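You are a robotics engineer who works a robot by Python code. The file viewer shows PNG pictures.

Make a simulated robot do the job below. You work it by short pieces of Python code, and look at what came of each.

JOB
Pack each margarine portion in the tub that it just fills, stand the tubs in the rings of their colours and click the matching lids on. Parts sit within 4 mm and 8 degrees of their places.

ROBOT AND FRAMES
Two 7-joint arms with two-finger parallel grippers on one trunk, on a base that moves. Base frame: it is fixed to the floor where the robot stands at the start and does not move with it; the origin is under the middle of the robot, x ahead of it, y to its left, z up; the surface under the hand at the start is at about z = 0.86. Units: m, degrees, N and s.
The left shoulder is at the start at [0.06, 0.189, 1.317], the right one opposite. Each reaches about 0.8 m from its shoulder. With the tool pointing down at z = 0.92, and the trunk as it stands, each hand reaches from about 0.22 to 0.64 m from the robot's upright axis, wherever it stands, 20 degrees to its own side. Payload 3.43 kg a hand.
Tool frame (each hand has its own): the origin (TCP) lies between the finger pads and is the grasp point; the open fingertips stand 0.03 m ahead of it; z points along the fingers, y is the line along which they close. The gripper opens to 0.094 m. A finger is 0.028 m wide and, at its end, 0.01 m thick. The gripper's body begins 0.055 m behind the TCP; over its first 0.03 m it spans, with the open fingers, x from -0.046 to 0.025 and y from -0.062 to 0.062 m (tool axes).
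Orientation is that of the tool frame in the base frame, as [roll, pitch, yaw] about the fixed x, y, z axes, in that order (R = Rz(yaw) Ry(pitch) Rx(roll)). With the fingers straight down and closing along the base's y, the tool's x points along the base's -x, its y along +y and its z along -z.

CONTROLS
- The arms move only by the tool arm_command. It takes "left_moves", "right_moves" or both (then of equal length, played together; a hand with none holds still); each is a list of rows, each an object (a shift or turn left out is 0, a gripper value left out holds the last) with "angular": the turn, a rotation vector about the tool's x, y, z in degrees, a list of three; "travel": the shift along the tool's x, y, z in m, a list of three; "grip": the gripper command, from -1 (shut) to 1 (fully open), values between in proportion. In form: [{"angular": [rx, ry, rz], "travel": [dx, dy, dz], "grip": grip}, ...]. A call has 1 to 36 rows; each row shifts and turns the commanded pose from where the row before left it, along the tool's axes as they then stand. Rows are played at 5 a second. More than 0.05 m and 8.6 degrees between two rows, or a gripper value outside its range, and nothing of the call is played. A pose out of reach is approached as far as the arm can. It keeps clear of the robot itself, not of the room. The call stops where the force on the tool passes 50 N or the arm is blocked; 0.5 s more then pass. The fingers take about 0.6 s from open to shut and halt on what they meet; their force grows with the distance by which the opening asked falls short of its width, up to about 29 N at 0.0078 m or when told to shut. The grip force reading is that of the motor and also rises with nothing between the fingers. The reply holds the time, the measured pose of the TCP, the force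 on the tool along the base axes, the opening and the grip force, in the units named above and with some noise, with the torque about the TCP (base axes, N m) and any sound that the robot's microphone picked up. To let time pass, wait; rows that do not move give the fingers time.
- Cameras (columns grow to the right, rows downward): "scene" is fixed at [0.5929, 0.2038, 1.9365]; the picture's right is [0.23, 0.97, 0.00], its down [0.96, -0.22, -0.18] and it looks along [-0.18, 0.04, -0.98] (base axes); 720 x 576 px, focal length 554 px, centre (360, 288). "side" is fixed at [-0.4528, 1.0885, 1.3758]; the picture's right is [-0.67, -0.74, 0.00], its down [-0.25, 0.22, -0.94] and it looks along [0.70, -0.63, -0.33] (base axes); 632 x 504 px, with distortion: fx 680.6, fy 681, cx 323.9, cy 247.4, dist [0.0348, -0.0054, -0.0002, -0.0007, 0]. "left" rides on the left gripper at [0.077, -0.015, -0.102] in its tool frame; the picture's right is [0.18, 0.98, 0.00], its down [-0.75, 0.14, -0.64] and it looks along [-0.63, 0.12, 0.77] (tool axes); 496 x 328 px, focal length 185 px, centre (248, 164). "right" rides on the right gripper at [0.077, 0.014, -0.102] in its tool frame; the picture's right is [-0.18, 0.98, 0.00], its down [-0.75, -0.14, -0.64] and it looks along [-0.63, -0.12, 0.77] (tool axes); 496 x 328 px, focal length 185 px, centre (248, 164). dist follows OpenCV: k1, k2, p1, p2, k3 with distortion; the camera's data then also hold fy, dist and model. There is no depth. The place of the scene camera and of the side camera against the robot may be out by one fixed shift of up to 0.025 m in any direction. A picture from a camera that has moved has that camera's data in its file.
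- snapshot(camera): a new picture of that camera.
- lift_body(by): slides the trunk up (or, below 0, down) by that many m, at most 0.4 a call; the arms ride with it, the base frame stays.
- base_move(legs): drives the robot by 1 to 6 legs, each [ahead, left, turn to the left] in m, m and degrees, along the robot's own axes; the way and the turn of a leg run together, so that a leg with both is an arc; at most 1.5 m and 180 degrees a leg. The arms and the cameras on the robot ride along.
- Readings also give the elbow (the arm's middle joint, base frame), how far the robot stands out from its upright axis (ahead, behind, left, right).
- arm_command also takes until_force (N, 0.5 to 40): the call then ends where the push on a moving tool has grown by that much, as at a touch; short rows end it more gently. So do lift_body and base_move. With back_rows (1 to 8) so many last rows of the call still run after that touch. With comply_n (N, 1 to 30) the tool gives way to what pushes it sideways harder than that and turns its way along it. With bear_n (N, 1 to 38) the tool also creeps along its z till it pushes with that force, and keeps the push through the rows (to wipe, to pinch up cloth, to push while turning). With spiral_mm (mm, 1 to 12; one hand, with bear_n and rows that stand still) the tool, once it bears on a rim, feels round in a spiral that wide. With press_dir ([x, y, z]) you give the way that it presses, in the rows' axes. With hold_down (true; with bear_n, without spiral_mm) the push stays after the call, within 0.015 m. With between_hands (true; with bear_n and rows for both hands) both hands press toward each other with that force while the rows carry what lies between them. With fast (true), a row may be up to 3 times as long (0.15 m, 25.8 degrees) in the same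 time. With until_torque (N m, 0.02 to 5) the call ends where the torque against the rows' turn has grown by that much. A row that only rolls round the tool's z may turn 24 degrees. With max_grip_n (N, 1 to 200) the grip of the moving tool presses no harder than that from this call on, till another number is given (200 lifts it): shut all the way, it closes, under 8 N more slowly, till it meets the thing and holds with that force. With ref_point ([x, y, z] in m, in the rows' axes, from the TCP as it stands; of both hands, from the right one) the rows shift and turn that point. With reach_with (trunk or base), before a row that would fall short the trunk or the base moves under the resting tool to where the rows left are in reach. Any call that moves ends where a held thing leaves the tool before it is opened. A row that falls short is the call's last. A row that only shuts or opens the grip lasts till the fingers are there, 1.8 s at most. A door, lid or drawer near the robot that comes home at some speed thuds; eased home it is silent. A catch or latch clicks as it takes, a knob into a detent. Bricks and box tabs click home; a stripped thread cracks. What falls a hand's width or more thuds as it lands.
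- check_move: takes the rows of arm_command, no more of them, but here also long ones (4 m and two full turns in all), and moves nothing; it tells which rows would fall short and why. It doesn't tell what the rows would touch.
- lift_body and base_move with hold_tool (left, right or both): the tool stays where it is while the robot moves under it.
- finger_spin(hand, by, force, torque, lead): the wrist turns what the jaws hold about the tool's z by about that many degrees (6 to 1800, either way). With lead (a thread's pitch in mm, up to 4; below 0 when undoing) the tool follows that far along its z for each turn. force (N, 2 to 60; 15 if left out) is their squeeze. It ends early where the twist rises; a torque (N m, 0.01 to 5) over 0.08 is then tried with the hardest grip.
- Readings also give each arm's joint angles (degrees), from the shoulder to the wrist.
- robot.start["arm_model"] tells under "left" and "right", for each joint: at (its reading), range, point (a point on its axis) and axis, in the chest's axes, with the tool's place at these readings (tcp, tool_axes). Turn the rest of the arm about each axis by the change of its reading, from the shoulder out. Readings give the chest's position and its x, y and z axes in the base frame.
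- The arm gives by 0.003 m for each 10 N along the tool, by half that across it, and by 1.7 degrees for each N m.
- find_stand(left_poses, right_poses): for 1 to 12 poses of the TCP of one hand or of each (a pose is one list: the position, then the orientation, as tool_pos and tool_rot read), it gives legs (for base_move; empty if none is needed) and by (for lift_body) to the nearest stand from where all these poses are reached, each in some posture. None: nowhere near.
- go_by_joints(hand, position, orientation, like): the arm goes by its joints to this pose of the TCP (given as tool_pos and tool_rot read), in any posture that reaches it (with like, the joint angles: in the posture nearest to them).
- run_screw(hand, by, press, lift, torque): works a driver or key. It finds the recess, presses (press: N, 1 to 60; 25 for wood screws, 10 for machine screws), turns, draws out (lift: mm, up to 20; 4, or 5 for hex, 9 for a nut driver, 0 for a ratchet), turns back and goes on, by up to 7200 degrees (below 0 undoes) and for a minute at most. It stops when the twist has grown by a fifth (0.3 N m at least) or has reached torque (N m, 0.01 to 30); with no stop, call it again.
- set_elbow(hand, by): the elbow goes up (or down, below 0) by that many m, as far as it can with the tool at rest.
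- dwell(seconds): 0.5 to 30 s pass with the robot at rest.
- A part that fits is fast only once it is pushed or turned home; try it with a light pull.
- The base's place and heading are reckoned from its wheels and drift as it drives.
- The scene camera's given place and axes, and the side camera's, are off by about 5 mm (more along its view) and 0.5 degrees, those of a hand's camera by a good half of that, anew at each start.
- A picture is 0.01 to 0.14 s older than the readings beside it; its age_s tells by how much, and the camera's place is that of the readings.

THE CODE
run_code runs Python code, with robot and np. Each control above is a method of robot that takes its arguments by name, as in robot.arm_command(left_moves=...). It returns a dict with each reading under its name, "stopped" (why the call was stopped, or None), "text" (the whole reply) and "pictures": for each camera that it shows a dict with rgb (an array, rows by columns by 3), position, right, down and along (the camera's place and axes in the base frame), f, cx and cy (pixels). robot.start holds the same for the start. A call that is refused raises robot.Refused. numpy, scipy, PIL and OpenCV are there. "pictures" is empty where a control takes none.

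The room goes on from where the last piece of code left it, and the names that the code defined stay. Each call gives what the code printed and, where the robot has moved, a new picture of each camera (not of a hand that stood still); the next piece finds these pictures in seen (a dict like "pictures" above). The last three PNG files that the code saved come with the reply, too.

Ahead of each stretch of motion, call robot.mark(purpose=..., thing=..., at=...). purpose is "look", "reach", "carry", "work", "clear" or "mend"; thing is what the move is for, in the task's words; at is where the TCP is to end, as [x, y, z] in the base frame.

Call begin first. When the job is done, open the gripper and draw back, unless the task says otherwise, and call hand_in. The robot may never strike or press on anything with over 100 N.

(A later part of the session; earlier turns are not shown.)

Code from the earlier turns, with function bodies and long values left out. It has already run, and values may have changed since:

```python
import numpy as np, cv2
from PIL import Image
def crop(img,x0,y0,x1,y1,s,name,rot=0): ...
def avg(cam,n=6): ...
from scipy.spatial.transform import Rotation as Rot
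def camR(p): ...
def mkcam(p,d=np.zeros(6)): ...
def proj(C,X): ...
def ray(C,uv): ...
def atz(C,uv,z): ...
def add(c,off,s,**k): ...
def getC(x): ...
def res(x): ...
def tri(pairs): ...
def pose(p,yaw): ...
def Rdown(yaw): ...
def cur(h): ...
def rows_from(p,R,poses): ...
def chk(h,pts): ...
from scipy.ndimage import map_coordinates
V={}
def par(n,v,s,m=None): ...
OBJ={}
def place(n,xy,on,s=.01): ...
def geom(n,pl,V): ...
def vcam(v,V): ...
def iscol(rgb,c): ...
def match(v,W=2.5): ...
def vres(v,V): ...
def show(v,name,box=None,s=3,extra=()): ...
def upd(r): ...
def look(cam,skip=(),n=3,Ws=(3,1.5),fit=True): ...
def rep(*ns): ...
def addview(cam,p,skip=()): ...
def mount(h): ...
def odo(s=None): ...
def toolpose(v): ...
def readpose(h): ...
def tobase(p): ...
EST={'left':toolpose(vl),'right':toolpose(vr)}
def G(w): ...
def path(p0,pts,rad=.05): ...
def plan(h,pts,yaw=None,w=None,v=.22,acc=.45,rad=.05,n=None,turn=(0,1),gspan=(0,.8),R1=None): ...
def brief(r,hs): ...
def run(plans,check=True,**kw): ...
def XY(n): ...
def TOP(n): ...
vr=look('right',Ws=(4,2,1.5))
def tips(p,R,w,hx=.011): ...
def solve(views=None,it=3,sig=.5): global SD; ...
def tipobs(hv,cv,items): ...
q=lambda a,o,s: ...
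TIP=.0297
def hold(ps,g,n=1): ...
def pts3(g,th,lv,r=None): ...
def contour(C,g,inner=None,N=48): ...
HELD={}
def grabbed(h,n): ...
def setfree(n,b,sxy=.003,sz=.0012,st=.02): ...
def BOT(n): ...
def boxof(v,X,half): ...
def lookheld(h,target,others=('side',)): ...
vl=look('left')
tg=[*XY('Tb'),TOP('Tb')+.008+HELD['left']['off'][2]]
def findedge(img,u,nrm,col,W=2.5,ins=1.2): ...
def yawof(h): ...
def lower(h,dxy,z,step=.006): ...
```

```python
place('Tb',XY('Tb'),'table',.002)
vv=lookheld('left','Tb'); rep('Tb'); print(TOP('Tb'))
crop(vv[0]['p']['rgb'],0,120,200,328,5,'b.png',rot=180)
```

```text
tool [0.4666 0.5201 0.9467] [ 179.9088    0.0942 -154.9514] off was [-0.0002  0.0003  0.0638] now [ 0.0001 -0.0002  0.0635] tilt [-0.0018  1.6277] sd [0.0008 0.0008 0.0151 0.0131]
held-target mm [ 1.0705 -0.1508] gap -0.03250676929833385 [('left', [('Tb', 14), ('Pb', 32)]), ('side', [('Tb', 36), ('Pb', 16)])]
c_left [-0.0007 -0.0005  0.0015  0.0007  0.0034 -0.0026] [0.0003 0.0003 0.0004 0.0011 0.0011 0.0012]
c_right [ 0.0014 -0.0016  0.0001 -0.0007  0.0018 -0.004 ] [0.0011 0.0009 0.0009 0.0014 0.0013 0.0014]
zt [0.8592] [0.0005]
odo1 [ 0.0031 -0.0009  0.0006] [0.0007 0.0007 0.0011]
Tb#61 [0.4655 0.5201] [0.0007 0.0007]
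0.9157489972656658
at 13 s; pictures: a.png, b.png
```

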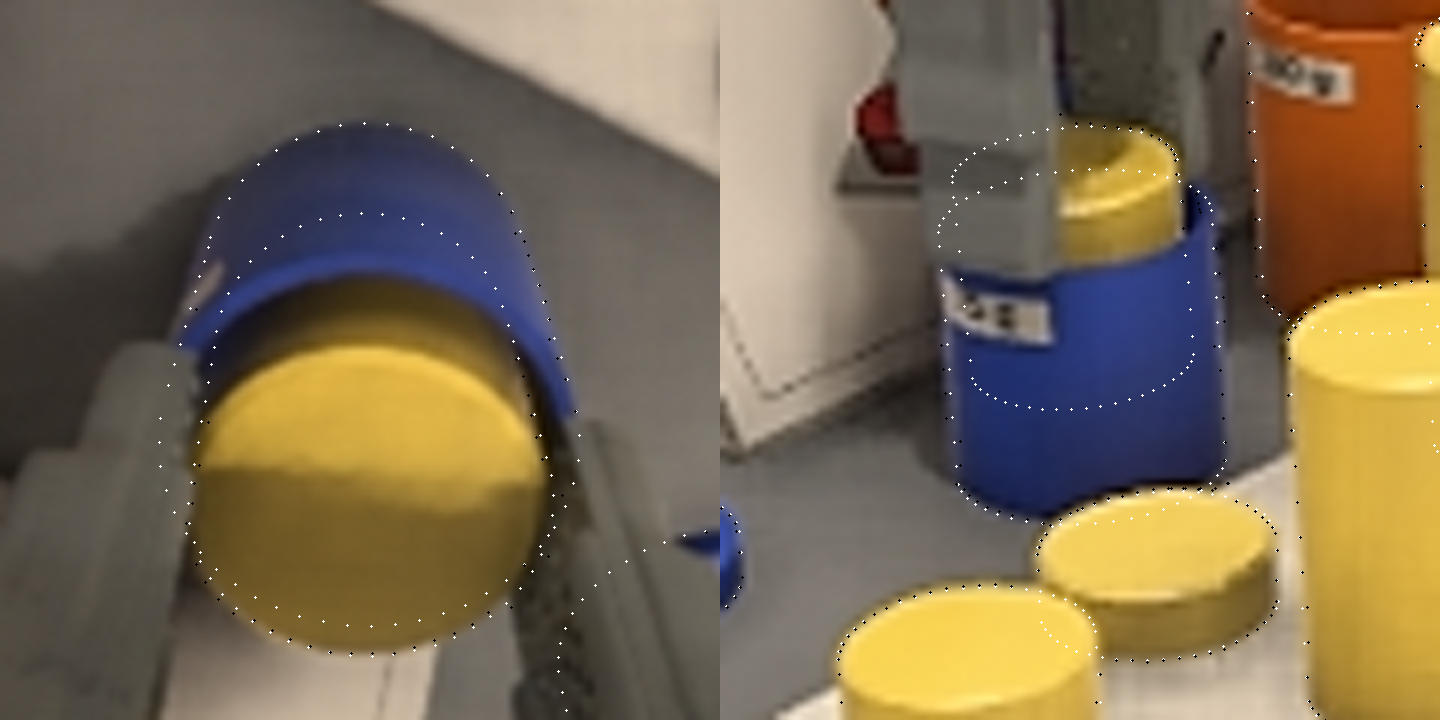

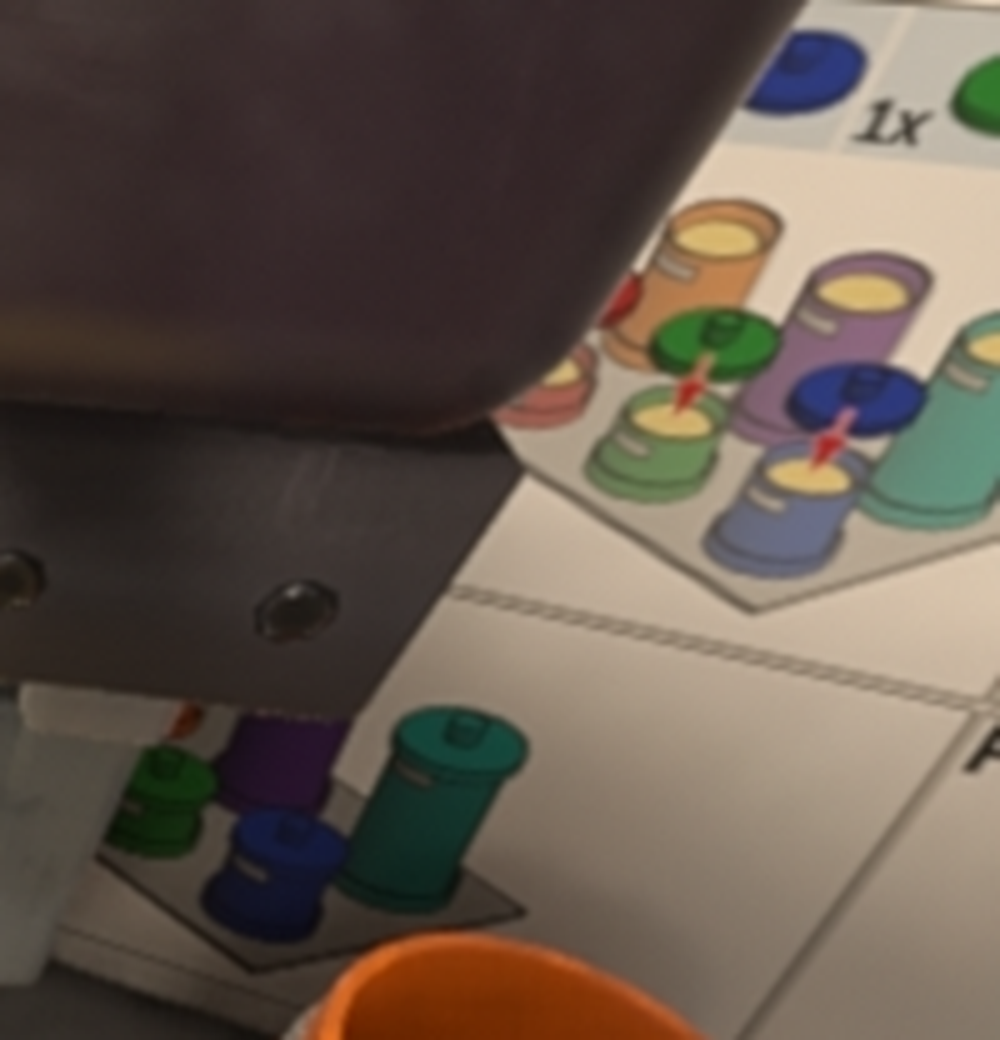

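```python
NAME=dict(r='red',g='green',b='blue',o='orange',p='purple',t='teal')
def thing(n): return {'P':'margarine portion for the %s tub','T':'%s tub','L':'%s lid'}[n[0]]%NAME[n[1]]
def release(h,w):
    n=HELD[h]['n']; robot.mark(purpose='clear',thing=thing(n),at=tobase(EST[h][0]))
    r=run({h:[(EST[h][0],EST[h][1],G(w))]},check=False); del HELD[h]; OBJ.pop(n,None); return r
release('left',.058)
tg=[*XY('Pt'),TOP('Pt')+TIP+.012]
robot.mark(purpose='reach',thing=thing('Pt'),at=tobase([*XY('Pt'),TOP('Pt')+TIP-.01]))
r=run({'left':plan('left',[[*EST['left'][0][:2],1.025],[*XY('Pt'),1.025],tg],yaw=5,w=.062,rad=[.03,.02],turn=(.25,.9))})
vl=look('left'); EST['left']=toolpose(vl); print(EST['left'][0],XY('Pt'),TOP('Pt')); show(vl,'a.png',(90,20,410,220),4)
```

```text
t 14.0 stopped: None trunk [-0.889, 0.101] {'left_mean force': [0.08, -0.02, 0.02], 'right_mean force': [-0.02, 0.07, 0.01], "left joints allow a turn about the tool's z of": [150.0, -190.0]}
  left pos [0.4666 0.521  0.9473] cmd [0.4666 0.5201 0.9467] rot [179.9, 0.0, -154.9] F [-0.4, 0.2, -0.2] T [-0.03, -0.01, 0.01] w 0.0583 gf 0.2
t 15.9 stopped: None trunk [-0.889, 0.101] {"left joints allow a turn about the tool's z of": [130.0, -210.0]}
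  left pos [0.3948 0.4515 1.0028] cmd [0.3941 0.4529 1.0012] rot [-179.9, 0.3, -174.9] F [-0.1, -0.2, 0.3] T [0.04, 0.0, 0.01] w 0.0613 gf 0.0
left view 13 n 571 med 0.22 [ 0.0005  0.0003 -0.0003  0.0011 -0.0011 -0.0009]
[0.3936 0.4525 1.0019] [0.3941 0.4528] 0.9594519994801265
at 16 s; pictures: scene, left, side, a.png
```

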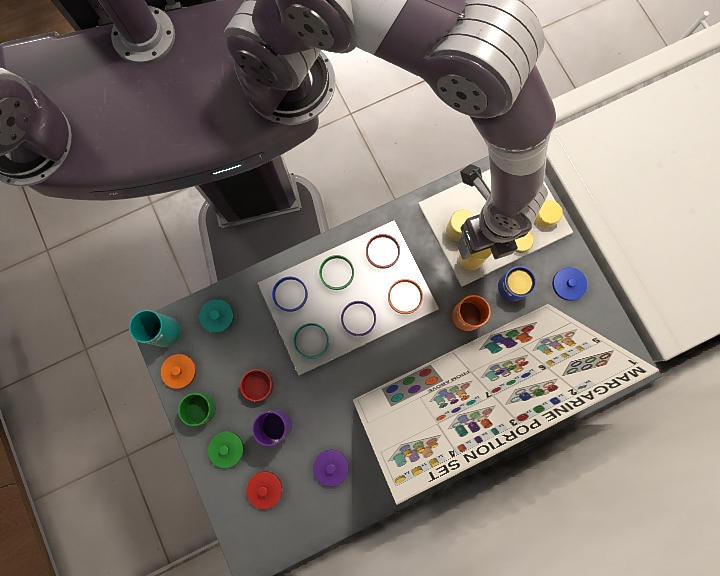

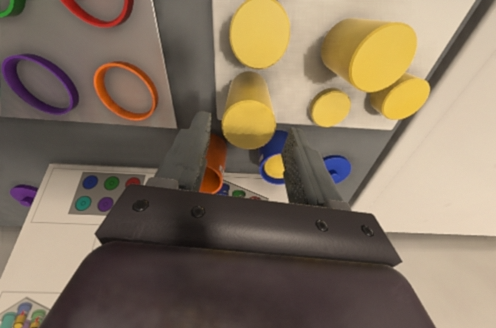

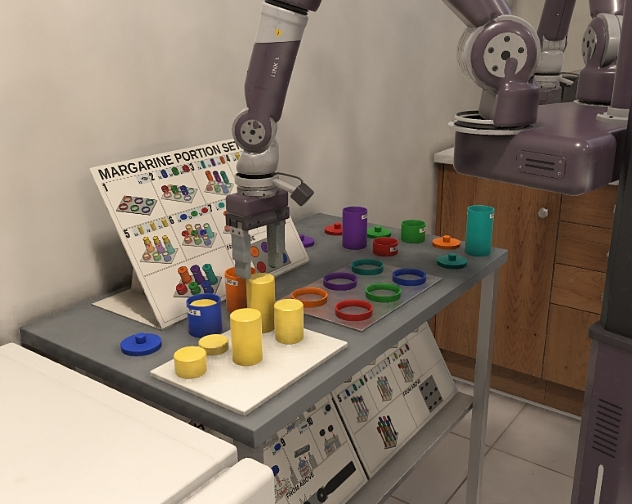

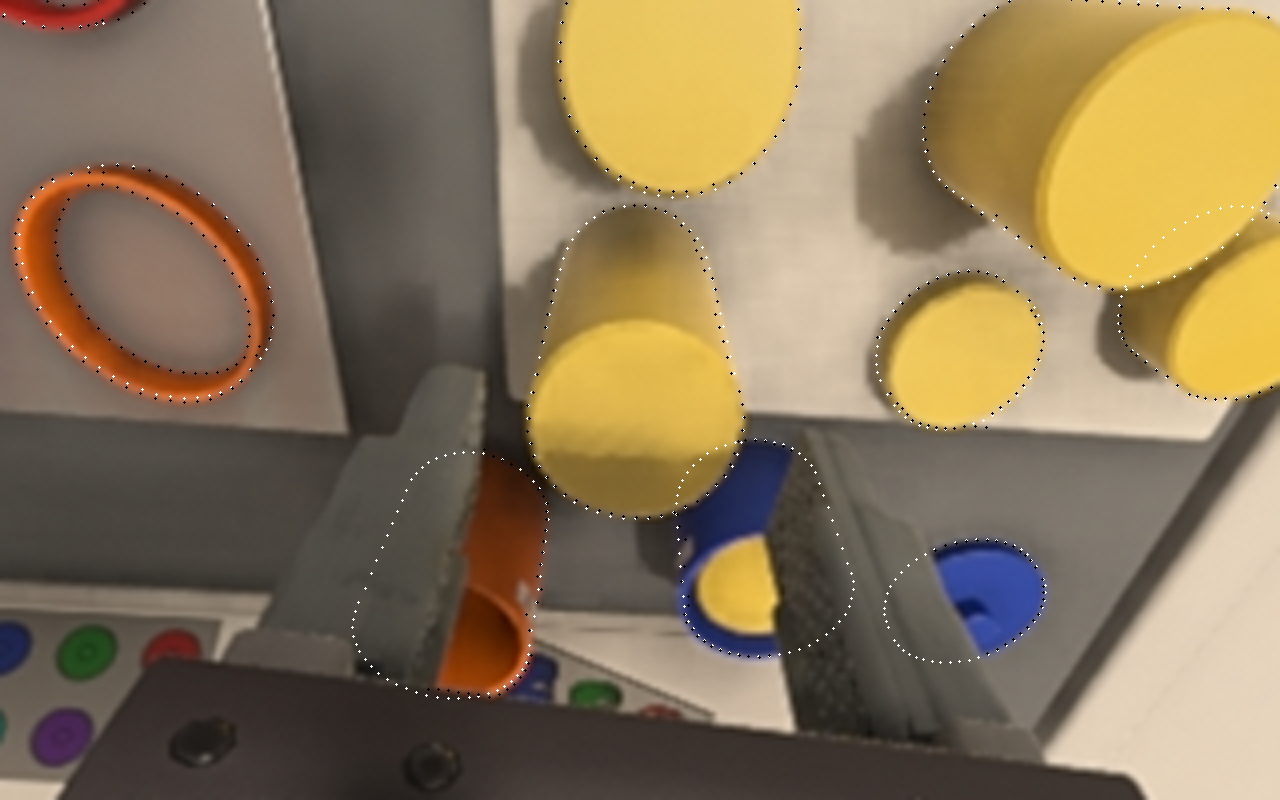

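```python
def grasp(h,n,z,F,w=None,yaw=None,wexp=None):
    tg=[*XY(n)[:2],z]; robot.mark(purpose='reach',thing=thing(n),at=tobase(tg))
    r=run({h:hold(plan(h,[tg],yaw=yawof(h) if yaw is None else yaw,w=w,acc=.3),-1)},max_grip_n=F)
    if wexp and abs(r[h+'_width']-wexp)>.004: raise RuntimeError('width')
    grabbed(h,n); return r
grasp('left','Pt',TOP('Pt')+TIP-.011,10,w=.057,wexp=.046)
tg=[*XY('Tt'),TOP('Tt')+.008+HELD['left']['off'][2]]
robot.mark(purpose='carry',thing=thing('Pt'),at=tobase([*XY('Tt'),TOP('Tt')+TIP+.003]))
r=run({'left':plan('left',[[*EST['left'][0][:2],1.04],[.43,.1,1.105],[*XY('Tt'),1.105],tg],yaw=-20,rad=[.045,.15,.03],acc=.35)})
vv=lookheld('left','Tt',others=('side','right'))
```

```text
t 18.0 stopped: None trunk [-0.889, 0.101] {"left joints allow a turn about the tool's z of": [130.0, -210.0]}
  left pos [0.3932 0.4516 0.9787] cmd [0.3941 0.4528 0.9782] rot [179.9, -0.3, -174.6] F [-0.1, 0.2, 0.4] T [0.06, 0.02, -0.01] w 0.0466 gf 8.3
t 22.7 stopped: None trunk [-0.889, 0.101] {"left joints allow a turn about the tool's z of": [200.0, -130.0]}
  left pos [ 0.3946 -0.156   1.0778] cmd [ 0.3926 -0.1569  1.0781] rot [179.9, -0.4, 159.9] F [-0.5, -0.3, -1.0] T [0.04, 0.0, 0.0] w 0.0466 gf 9.0
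tool [ 0.3945 -0.1559  1.0783] [-179.9958   -0.348   159.985 ] off was [-0.     -0.      0.1085] now [-0.0003 -0.0003  0.109 ] tilt [0.033  0.1679] sd [0.0009 0.0009 0.0045 0.0032]
held-target mm [1.1968 0.6894] gap 0.00795975097805346 [('left', [('Tt', 31), ('Pt', 65)]), ('side', [('Tt', 55), ('Pt', 37)]), ('right', [('Tt', 42), ('Pt', 24)])]
at 23 s; pictures: scene, left, side
```

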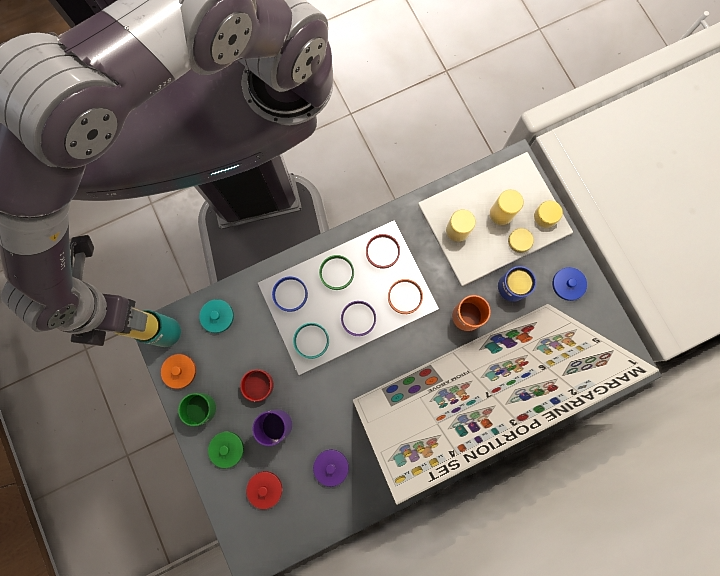

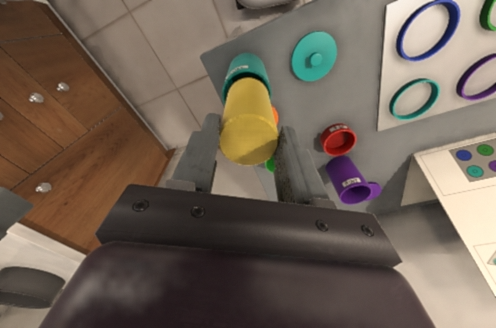

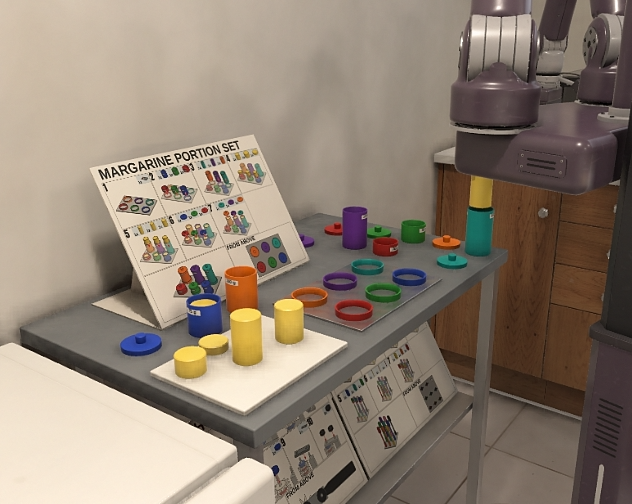

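```python
im=Image.open('a.png'); im.resize((1560,520),Image.LANCZOS).save('b.png')
```

```text
at 23 s; pictures: b.png
```

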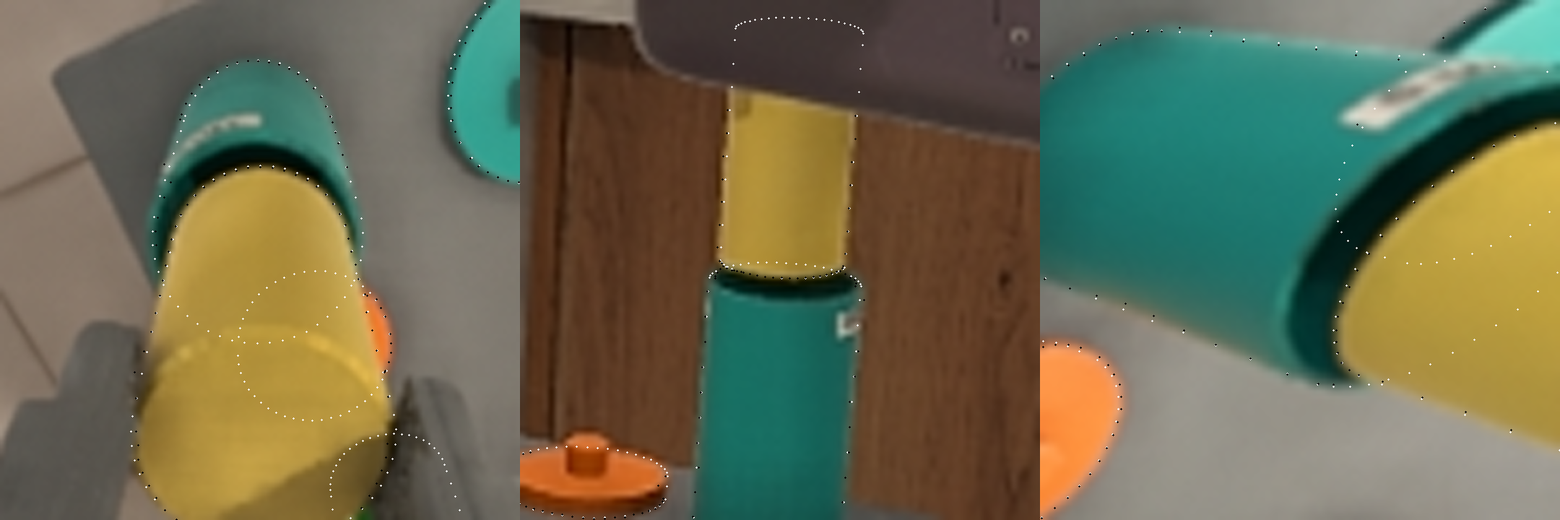

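```python
LOG=[]
_run=run
def run(plans,check=True,**kw):
    before={h:EST[h] for h in plans}; r=_run(plans,check,**kw)
    for h,ps in plans.items(): LOG.append((h,before[h],ps[-1],readpose(h),r['stopped']))
    return r
def lower(h,dxy,z,step=.005,k=.5):
    p,R=EST[h]; R1=R*Rot.from_rotvec(k*(R.inv()*Rdown(yawof(h))).as_rotvec())
    if h in HELD: dxy=dxy-(R1.apply(HELD[h]['off'])-R.apply(HELD[h]['off']))[:2]
    a=np.r_[p[:2]+dxy,p[2]-.002]; n=max(1,int(np.ceil((a[2]-z)/step)))
    return [(a,R1,None)]+[(np.r_[a[:2],a[2]+(z-a[2])*(i+1)/n],R1,None) for i in range(n)]
_lh=lookheld
def lookheld(h,target,others=('side',)):
    vv=_lh(h,target,others); im=Image.open('a.png')
    if im.width>1600: im.resize((1560,im.height*1560//im.width),Image.LANCZOS).save('a.png')
    return vv
def miss(n,t): return XY(t)[:2]-BOT(n)[:2]
r=run({'left':lower('left',miss('Pt','Tt'),TOP('Tt')+TIP+.003)},until_force=4)
place('Tt',XY('Tt'),'table',.002)
vv=lookheld('left','Tt',others=('side','right')); print(XY('Tt'))
```

```text
t 26.7 stopped: None trunk [-0.889, 0.101] {"left joints allow a turn about the tool's z of": [200.0, -130.0]}
  left pos [ 0.3897 -0.1607  0.9945] cmd [ 0.393  -0.1565  0.994 ] rot [-179.8, -0.1, 160.0] F [0.2, -1.2, -1.6] T [0.03, 0.01, -0.02] w 0.0466 gf 8.1
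tool [ 0.391  -0.1593  0.9949] [-179.7245   -0.0915  159.9914] off was [-0.0003 -0.0003  0.109 ] now [-0.001   0.0006  0.1092] tilt [-0.6359  0.0365] sd [0.0013 0.0011 0.0143 0.0109]
held-target mm [-0.5266 -2.5694] gap -0.07549580877714757 [('left', [('Tt', 37), ('Pt', 36)]), ('side', [('Tt', 43), ('Pt', 20)]), ('right', [('Tt', 40), ('Pt', 12)])]
[ 0.3924 -0.157 ]
at 27 s; pictures: scene, left, side, a.png
```

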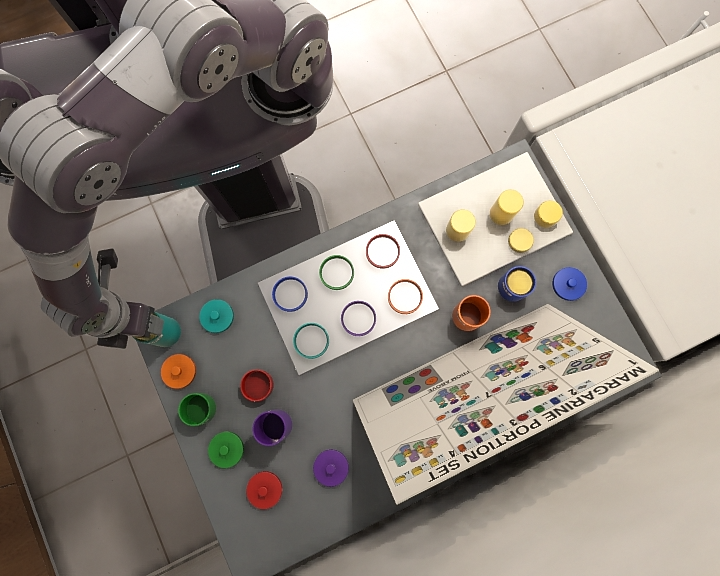

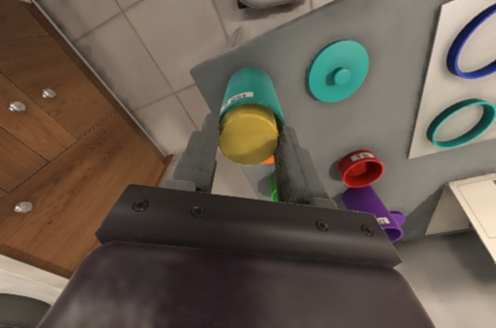

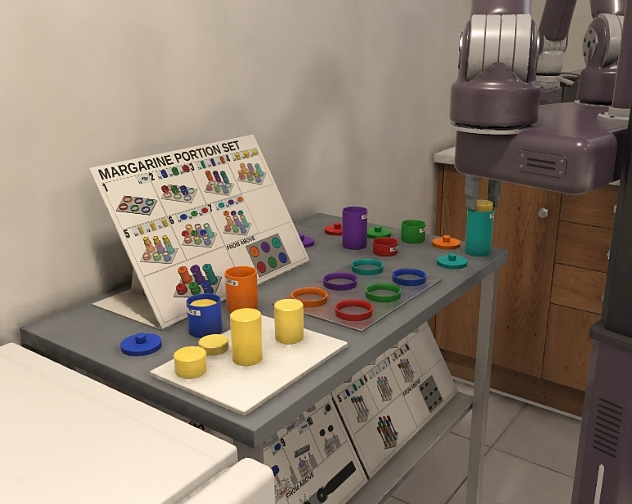

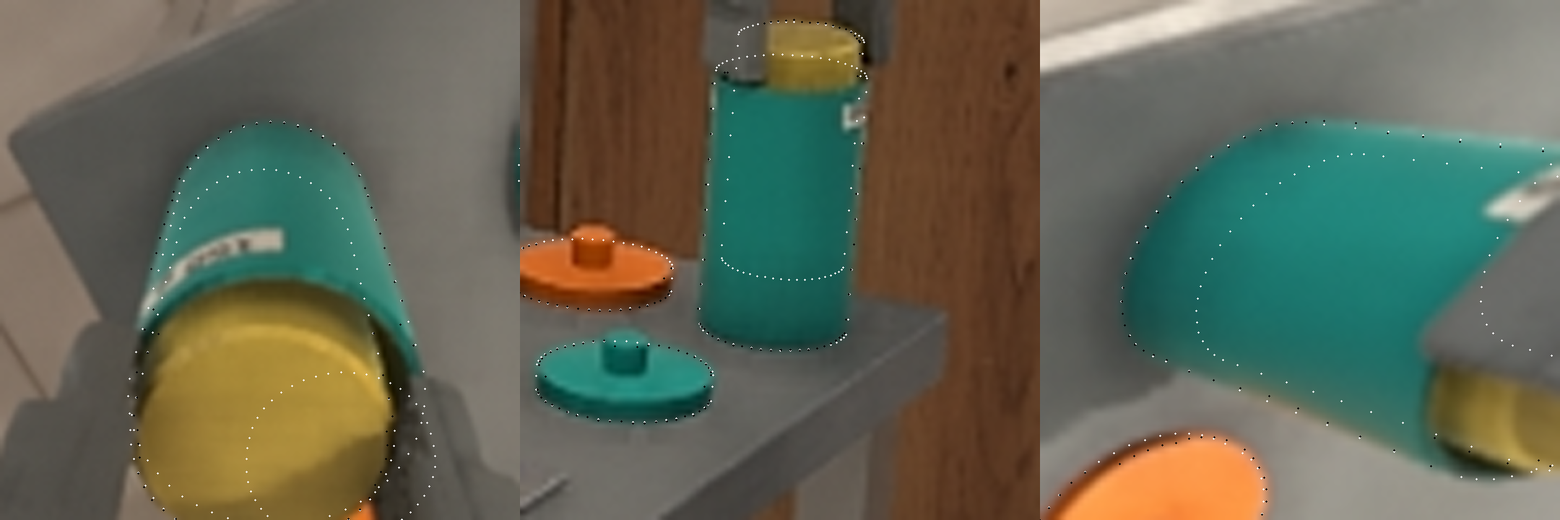

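```python
def blend(h,pose,k=.4):
    p,R=EST[h]; print('  seen-cmd mm',(pose[0]-p)*1000,'deg',np.degrees((pose[1]*R.inv()).as_rotvec()))
    EST[h]=(p+k*(pose[0]-p),R*Rot.from_rotvec(k*(R.inv()*pose[1]).as_rotvec()))
def lookheld(h,target,others=('side',)):
    old=EST[h]; vv=_lh(h,target,others); new=EST[h]; EST[h]=old; blend(h,new); im=Image.open('a.png')
    if im.width>1600: im.resize((1560,im.height*1560//im.width),Image.LANCZOS).save('a.png')
    return vv
def miss(h,t): p,R=EST[h]; return XY(t)[:2]-(p+R.apply(HELD[h]['off']))[:2]
def lookat(h,n,box=(130,30,370,190)):
    v=look(h); blend(h,toolpose(v)); print(n,XY(n),TOP(n),'est',EST[h][0]); show(v,'a.png',box,4); return v
EST['left']=(np.array([.3913,-.158,.9946]),Rot.from_euler('xyz',[-179.85,0,160],degrees=True))
release('left',.060)
tg=[*XY('Po'),TOP('Po')+TIP+.012]
robot.mark(purpose='reach',thing=thing('Po'),at=tobase([*XY('Po'),TOP('Po')+TIP-.009]))
r=run({'left':plan('left',[[*EST['left'][0][:2],1.035],[.41,.15,1.03],[*XY('Po'),1.01],tg],yaw=15,rad=[.03,.15,.03],turn=(.08,.9))})
vl=lookat('left','Po')
```

```text
t 27.5 stopped: None trunk [-0.889, 0.101] {'left_mean force': [0.0, -0.05, -0.7], 'right_mean force': [-0.21, 0.1, -0.1], "left joints allow a turn about the tool's z of": [200.0, -130.0]}
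  left pos [ 0.3893 -0.1602  0.995 ] cmd [ 0.3913 -0.158   0.9946] rot [-179.8, -0.1, 160.0] F [0.1, 0.6, 0.0] T [0.01, 0.0, -0.04] w 0.0596 gf 0.1
t 32.3 stopped: None trunk [-0.889, 0.101] {"left joints allow a turn about the tool's z of": [130.0, -210.0]}
  left pos [0.3315 0.4426 0.9709] cmd [0.3316 0.4436 0.9703] rot [180.0, -0.3, -165.1] F [-0.2, 0.1, -0.1] T [0.01, -0.01, -0.02] w 0.0596 gf 0.1
left view 20 n 386 med 0.215 [ 0.0011 -0.     -0.0004  0.0004 -0.0008  0.0009]
  seen-cmd mm [ 0.1679 -0.3574 -0.0553] deg [-0.1156  0.3338 -0.0814]
Po [0.3316 0.4435] 0.9285401249861955 est [0.3317 0.4435 0.9703]
at 32 s; pictures: scene, left, side, a.png
```

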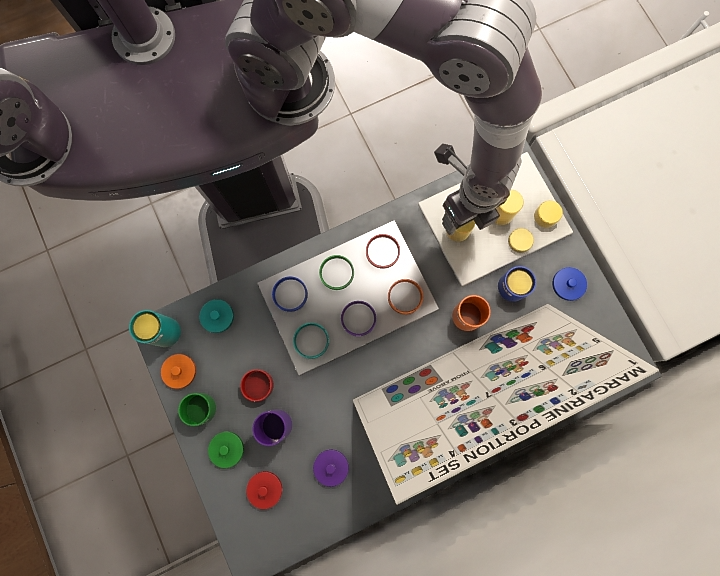

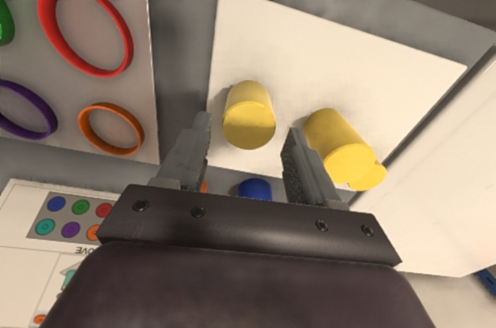

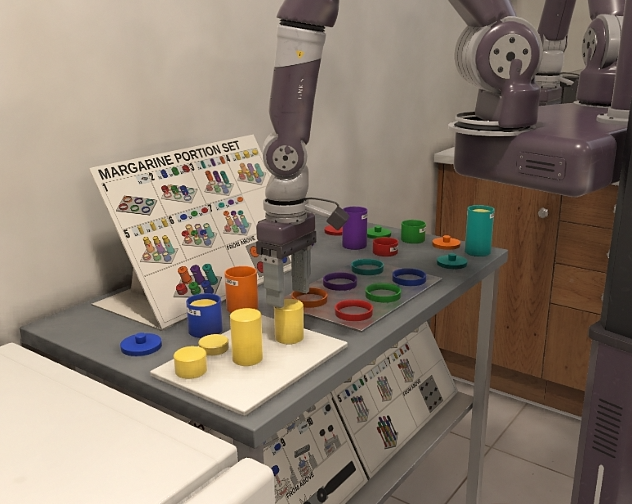

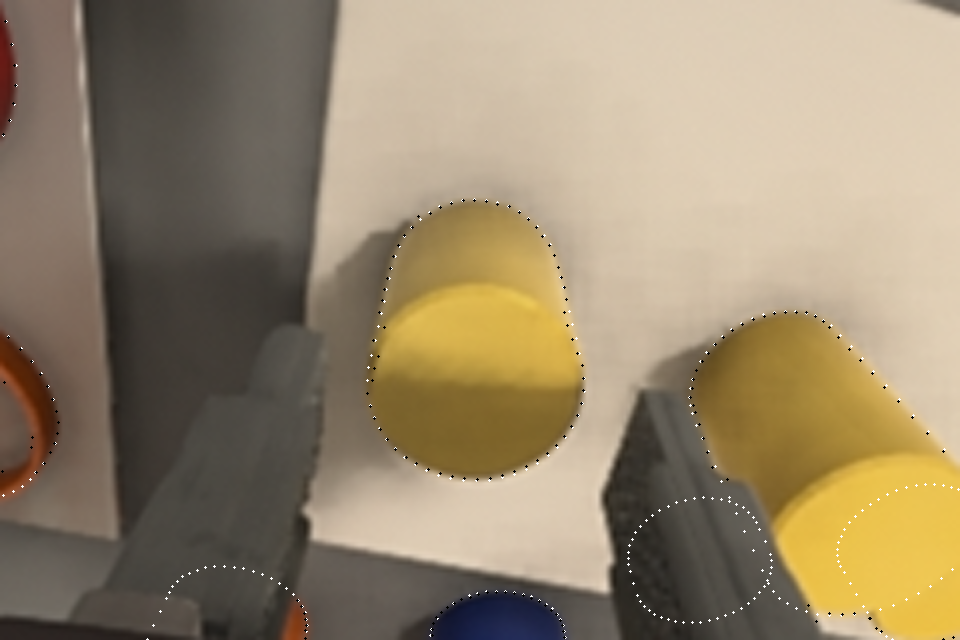

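```python
grasp('left','Po',TOP('Po')+TIP-.009,8,wexp=.046)
tg=[*XY('To'),TOP('To')+.008+HELD['left']['off'][2]]
robot.mark(purpose='carry',thing=thing('Po'),at=tobase([*XY('To'),TOP('To')+TIP+.003]))
r=run({'left':plan('left',[[*EST['left'][0][:2],tg[2]+.02],[*XY('To'),tg[2]+.025],tg],yaw=12,rad=[.06,.03],acc=.35)})
vv=lookheld('left','To')
```

```text
t 34.6 stopped: None trunk [-0.889, 0.101] {"left joints allow a turn about the tool's z of": [130.0, -210.0]}
  left pos [0.333  0.4425 0.9497] cmd [0.3316 0.4435 0.9492] rot [179.7, 0.0, -165.1] F [0.0, 0.2, 0.0] T [-0.01, 0.01, 0.03] w 0.0467 gf 5.7
t 36.8 stopped: None trunk [-0.889, 0.101] {"left joints allow a turn about the tool's z of": [150.0, -190.0]}
  left pos [0.4987 0.4189 1.0196] cmd [0.5004 0.4173 1.0186] rot [180.0, 0.1, -167.9] F [0.6, 0.3, -1.4] T [0.0, 0.01, -0.02] w 0.0467 gf 5.5
tool [0.4994 0.4178 1.0194] [-179.9221    0.1147 -167.8389] off was [-0.   -0.    0.08] now [-0.0003 -0.0001  0.0798] tilt [0.1553 1.2348] sd [0.0006 0.0006 0.006  0.0049]
held-target mm [-0.3061  0.4496] gap 0.008926964088558087 [('left', [('To', 39), ('Po', 60)]), ('side', [('To', 39), ('Po', 55)])]
  seen-cmd mm [-0.9871  0.5153  0.7731] deg [-0.0521 -0.1285  0.161 ]
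at 37 s; pictures: scene, left, side, a.png
```

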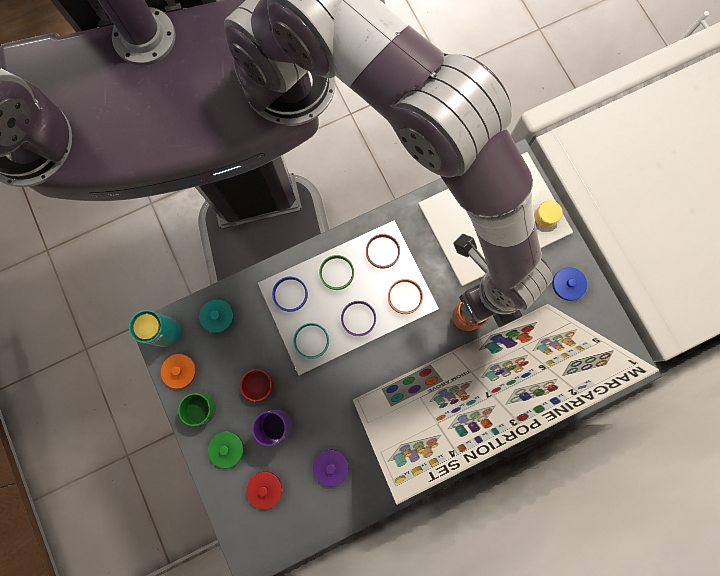

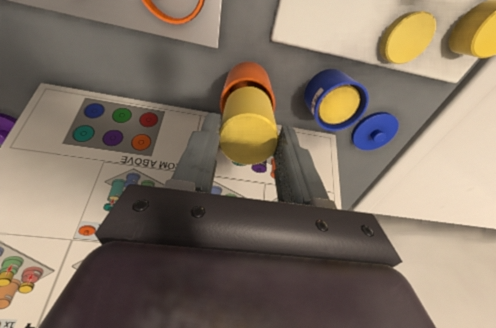

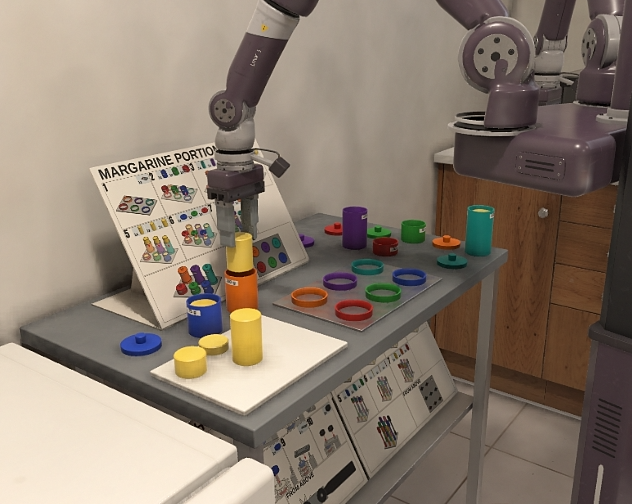

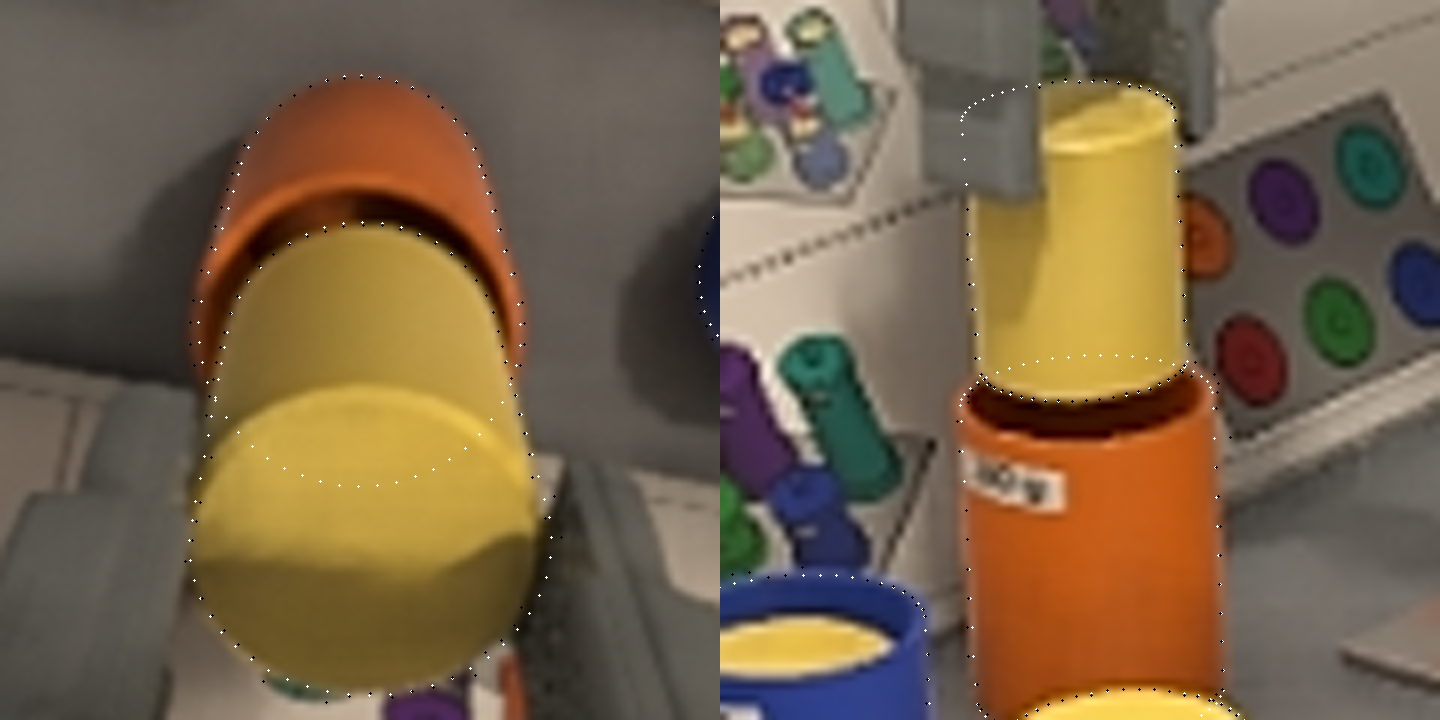

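```python
def pack(c):
    h='left'; z=TOP('T'+c)+TIP+.003
    r=run({h:lower(h,miss(h,'T'+c),z)},until_force=4)
    if r['stopped'] and readpose(h)[0][2]>z+.003: raise RuntimeError('stopped early')
    release(h,.060); place('T'+c,XY('T'+c),'table',.0015)
pack('o')
tg=[*XY('Pp'),TOP('Pp')+TIP+.012]
robot.mark(purpose='reach',thing=thing('Pp'),at=tobase([*XY('Pp'),TOP('Pp')+TIP-.01]))
r=run({'left':plan('left',[[*EST['left'][0][:2],1.005],[*XY('Pp'),1.015],tg],yaw=20,rad=[.03,.025],turn=(.15,.9))})
vl=lookat('left','Pp')
```

```text
t 39.6 stopped: None trunk [-0.889, 0.101] {"left joints allow a turn about the tool's z of": [150.0, -190.0]}
  left pos [0.5011 0.4181 0.9641] cmd [0.4999 0.4173 0.9633] rot [180.0, 0.1, -167.9] F [-0.7, -0.5, -0.4] T [-0.04, -0.05, 0.01] w 0.0467 gf 5.4
t 40.2 stopped: None trunk [-0.889, 0.101] {'left_mean force': [-0.13, 0.03, -0.43], 'right_mean force': [-0.2, 0.42, 0.0], "left joints allow a turn about the tool's z of": [150.0, -190.0]}
  left pos [0.501  0.4183 0.9642] cmd [0.4999 0.4173 0.9633] rot [180.0, 0.1, -167.9] F [0.4, -0.7, -0.4] T [0.02, -0.02, 0.0] w 0.0596 gf 0.0
t 42.5 stopped: None trunk [-0.889, 0.101] {"left joints allow a turn about the tool's z of": [120.0, -210.0]}
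  left pos [0.3196 0.5362 0.9859] cmd [0.3198 0.5365 0.9855] rot [-179.9, -0.1, -160.1] F [-0.9, 0.4, -0.4] T [0.01, 0.02, 0.01] w 0.0596 gf 0.0
left view 23 n 251 med 0.175 [-0.0008  0.0007  0.0002  0.0015 -0.0017  0.    ]
  seen-cmd mm [-0.4132  0.556  -0.1625] deg [-0.2108  0.088  -0.1541]
Pp [0.3197 0.5365] 0.943771358958897 est [0.3197 0.5367 0.9854]
at 42 s; pictures: scene, left, side, a.png
```

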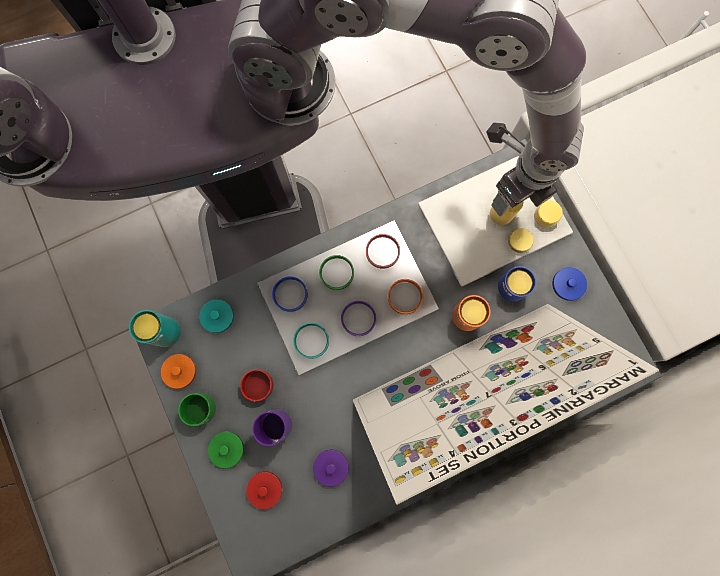

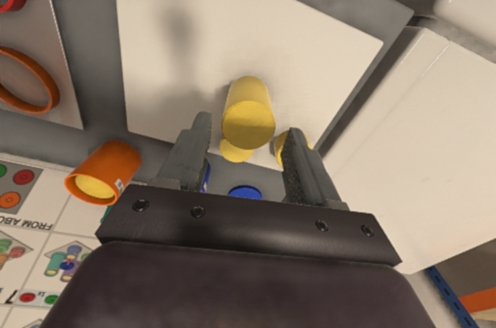

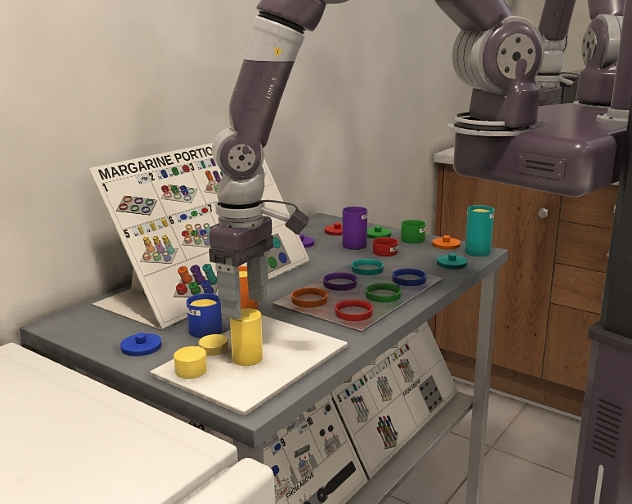

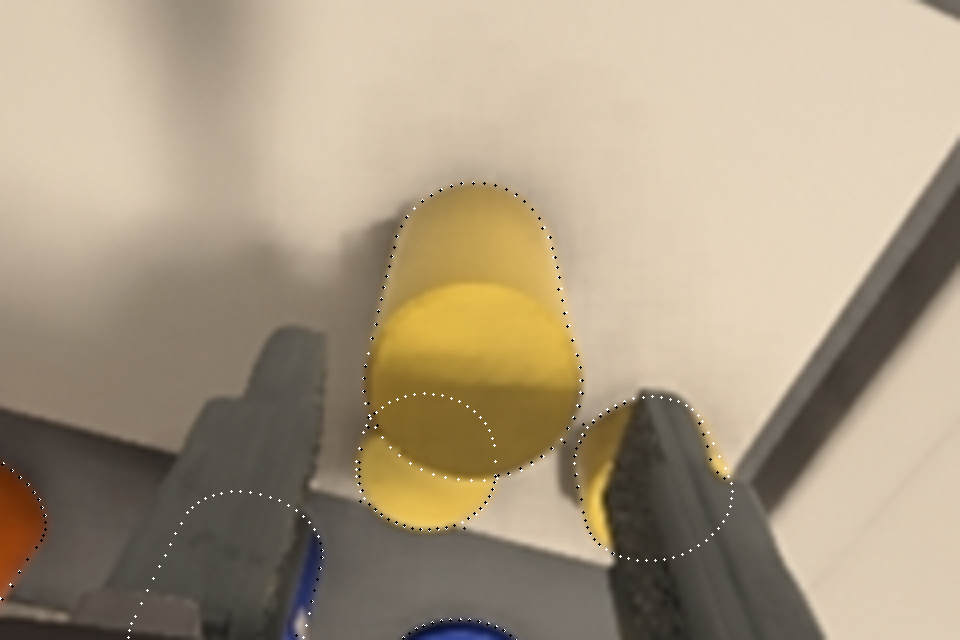

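```python
grasp('left','Pp',TOP('Pp')+TIP-.010,10,wexp=.046)
tg=[*XY('Tp'),TOP('Tp')+.008+HELD['left']['off'][2]]
robot.mark(purpose='carry',thing=thing('Pp'),at=tobase([*XY('Tp'),TOP('Tp')+TIP+.003]))
r=run({'left':plan('left',[[*EST['left'][0][:2],1.04],[*XY('Tp'),tg[2]+.025],tg],yaw=-10,rad=[.06,.035],acc=.35)})
vv=lookheld('left','Tp',others=('side','right'))
```

```text
t 44.7 stopped: None trunk [-0.889, 0.101] {"left joints allow a turn about the tool's z of": [120.0, -210.0]}
  left pos [0.3191 0.5356 0.9634] cmd [0.3197 0.5365 0.9635] rot [179.8, 0.0, -160.1] F [-0.3, -0.8, 1.3] T [-0.04, -0.04, 0.01] w 0.0463 gf 8.5
t 49.6 stopped: None trunk [-0.889, 0.101] {"left joints allow a turn about the tool's z of": [180.0, -160.0]}
  left pos [0.6161 0.0125 1.0462] cmd [0.615  0.0149 1.048 ] rot [180.0, -0.1, 170.1] F [0.0, 0.7, -1.3] T [-0.01, -0.01, -0.01] w 0.0463 gf 8.1
tool [0.6164 0.0134 1.0453] [-179.9824   -0.1839  170.079 ] off was [ 0.     -0.      0.0942] now [ 0.0005 -0.0002  0.0939] tilt [0.5754 0.2503] sd [0.0007 0.0007 0.0051 0.004 ]
held-target mm [ 0.7433 -1.607 ] gap 0.0057537471529238715 [('left', [('Tp', 23), ('Pp', 66)]), ('side', [('Tp', 50), ('Pp', 59)]), ('right', [('Tp', 39), ('Pp', 33)])]
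  seen-cmd mm [ 1.4587 -1.5652 -2.6842] deg [0.0145 0.1842 0.079 ]
at 50 s; pictures: scene, left, side, a.png
```

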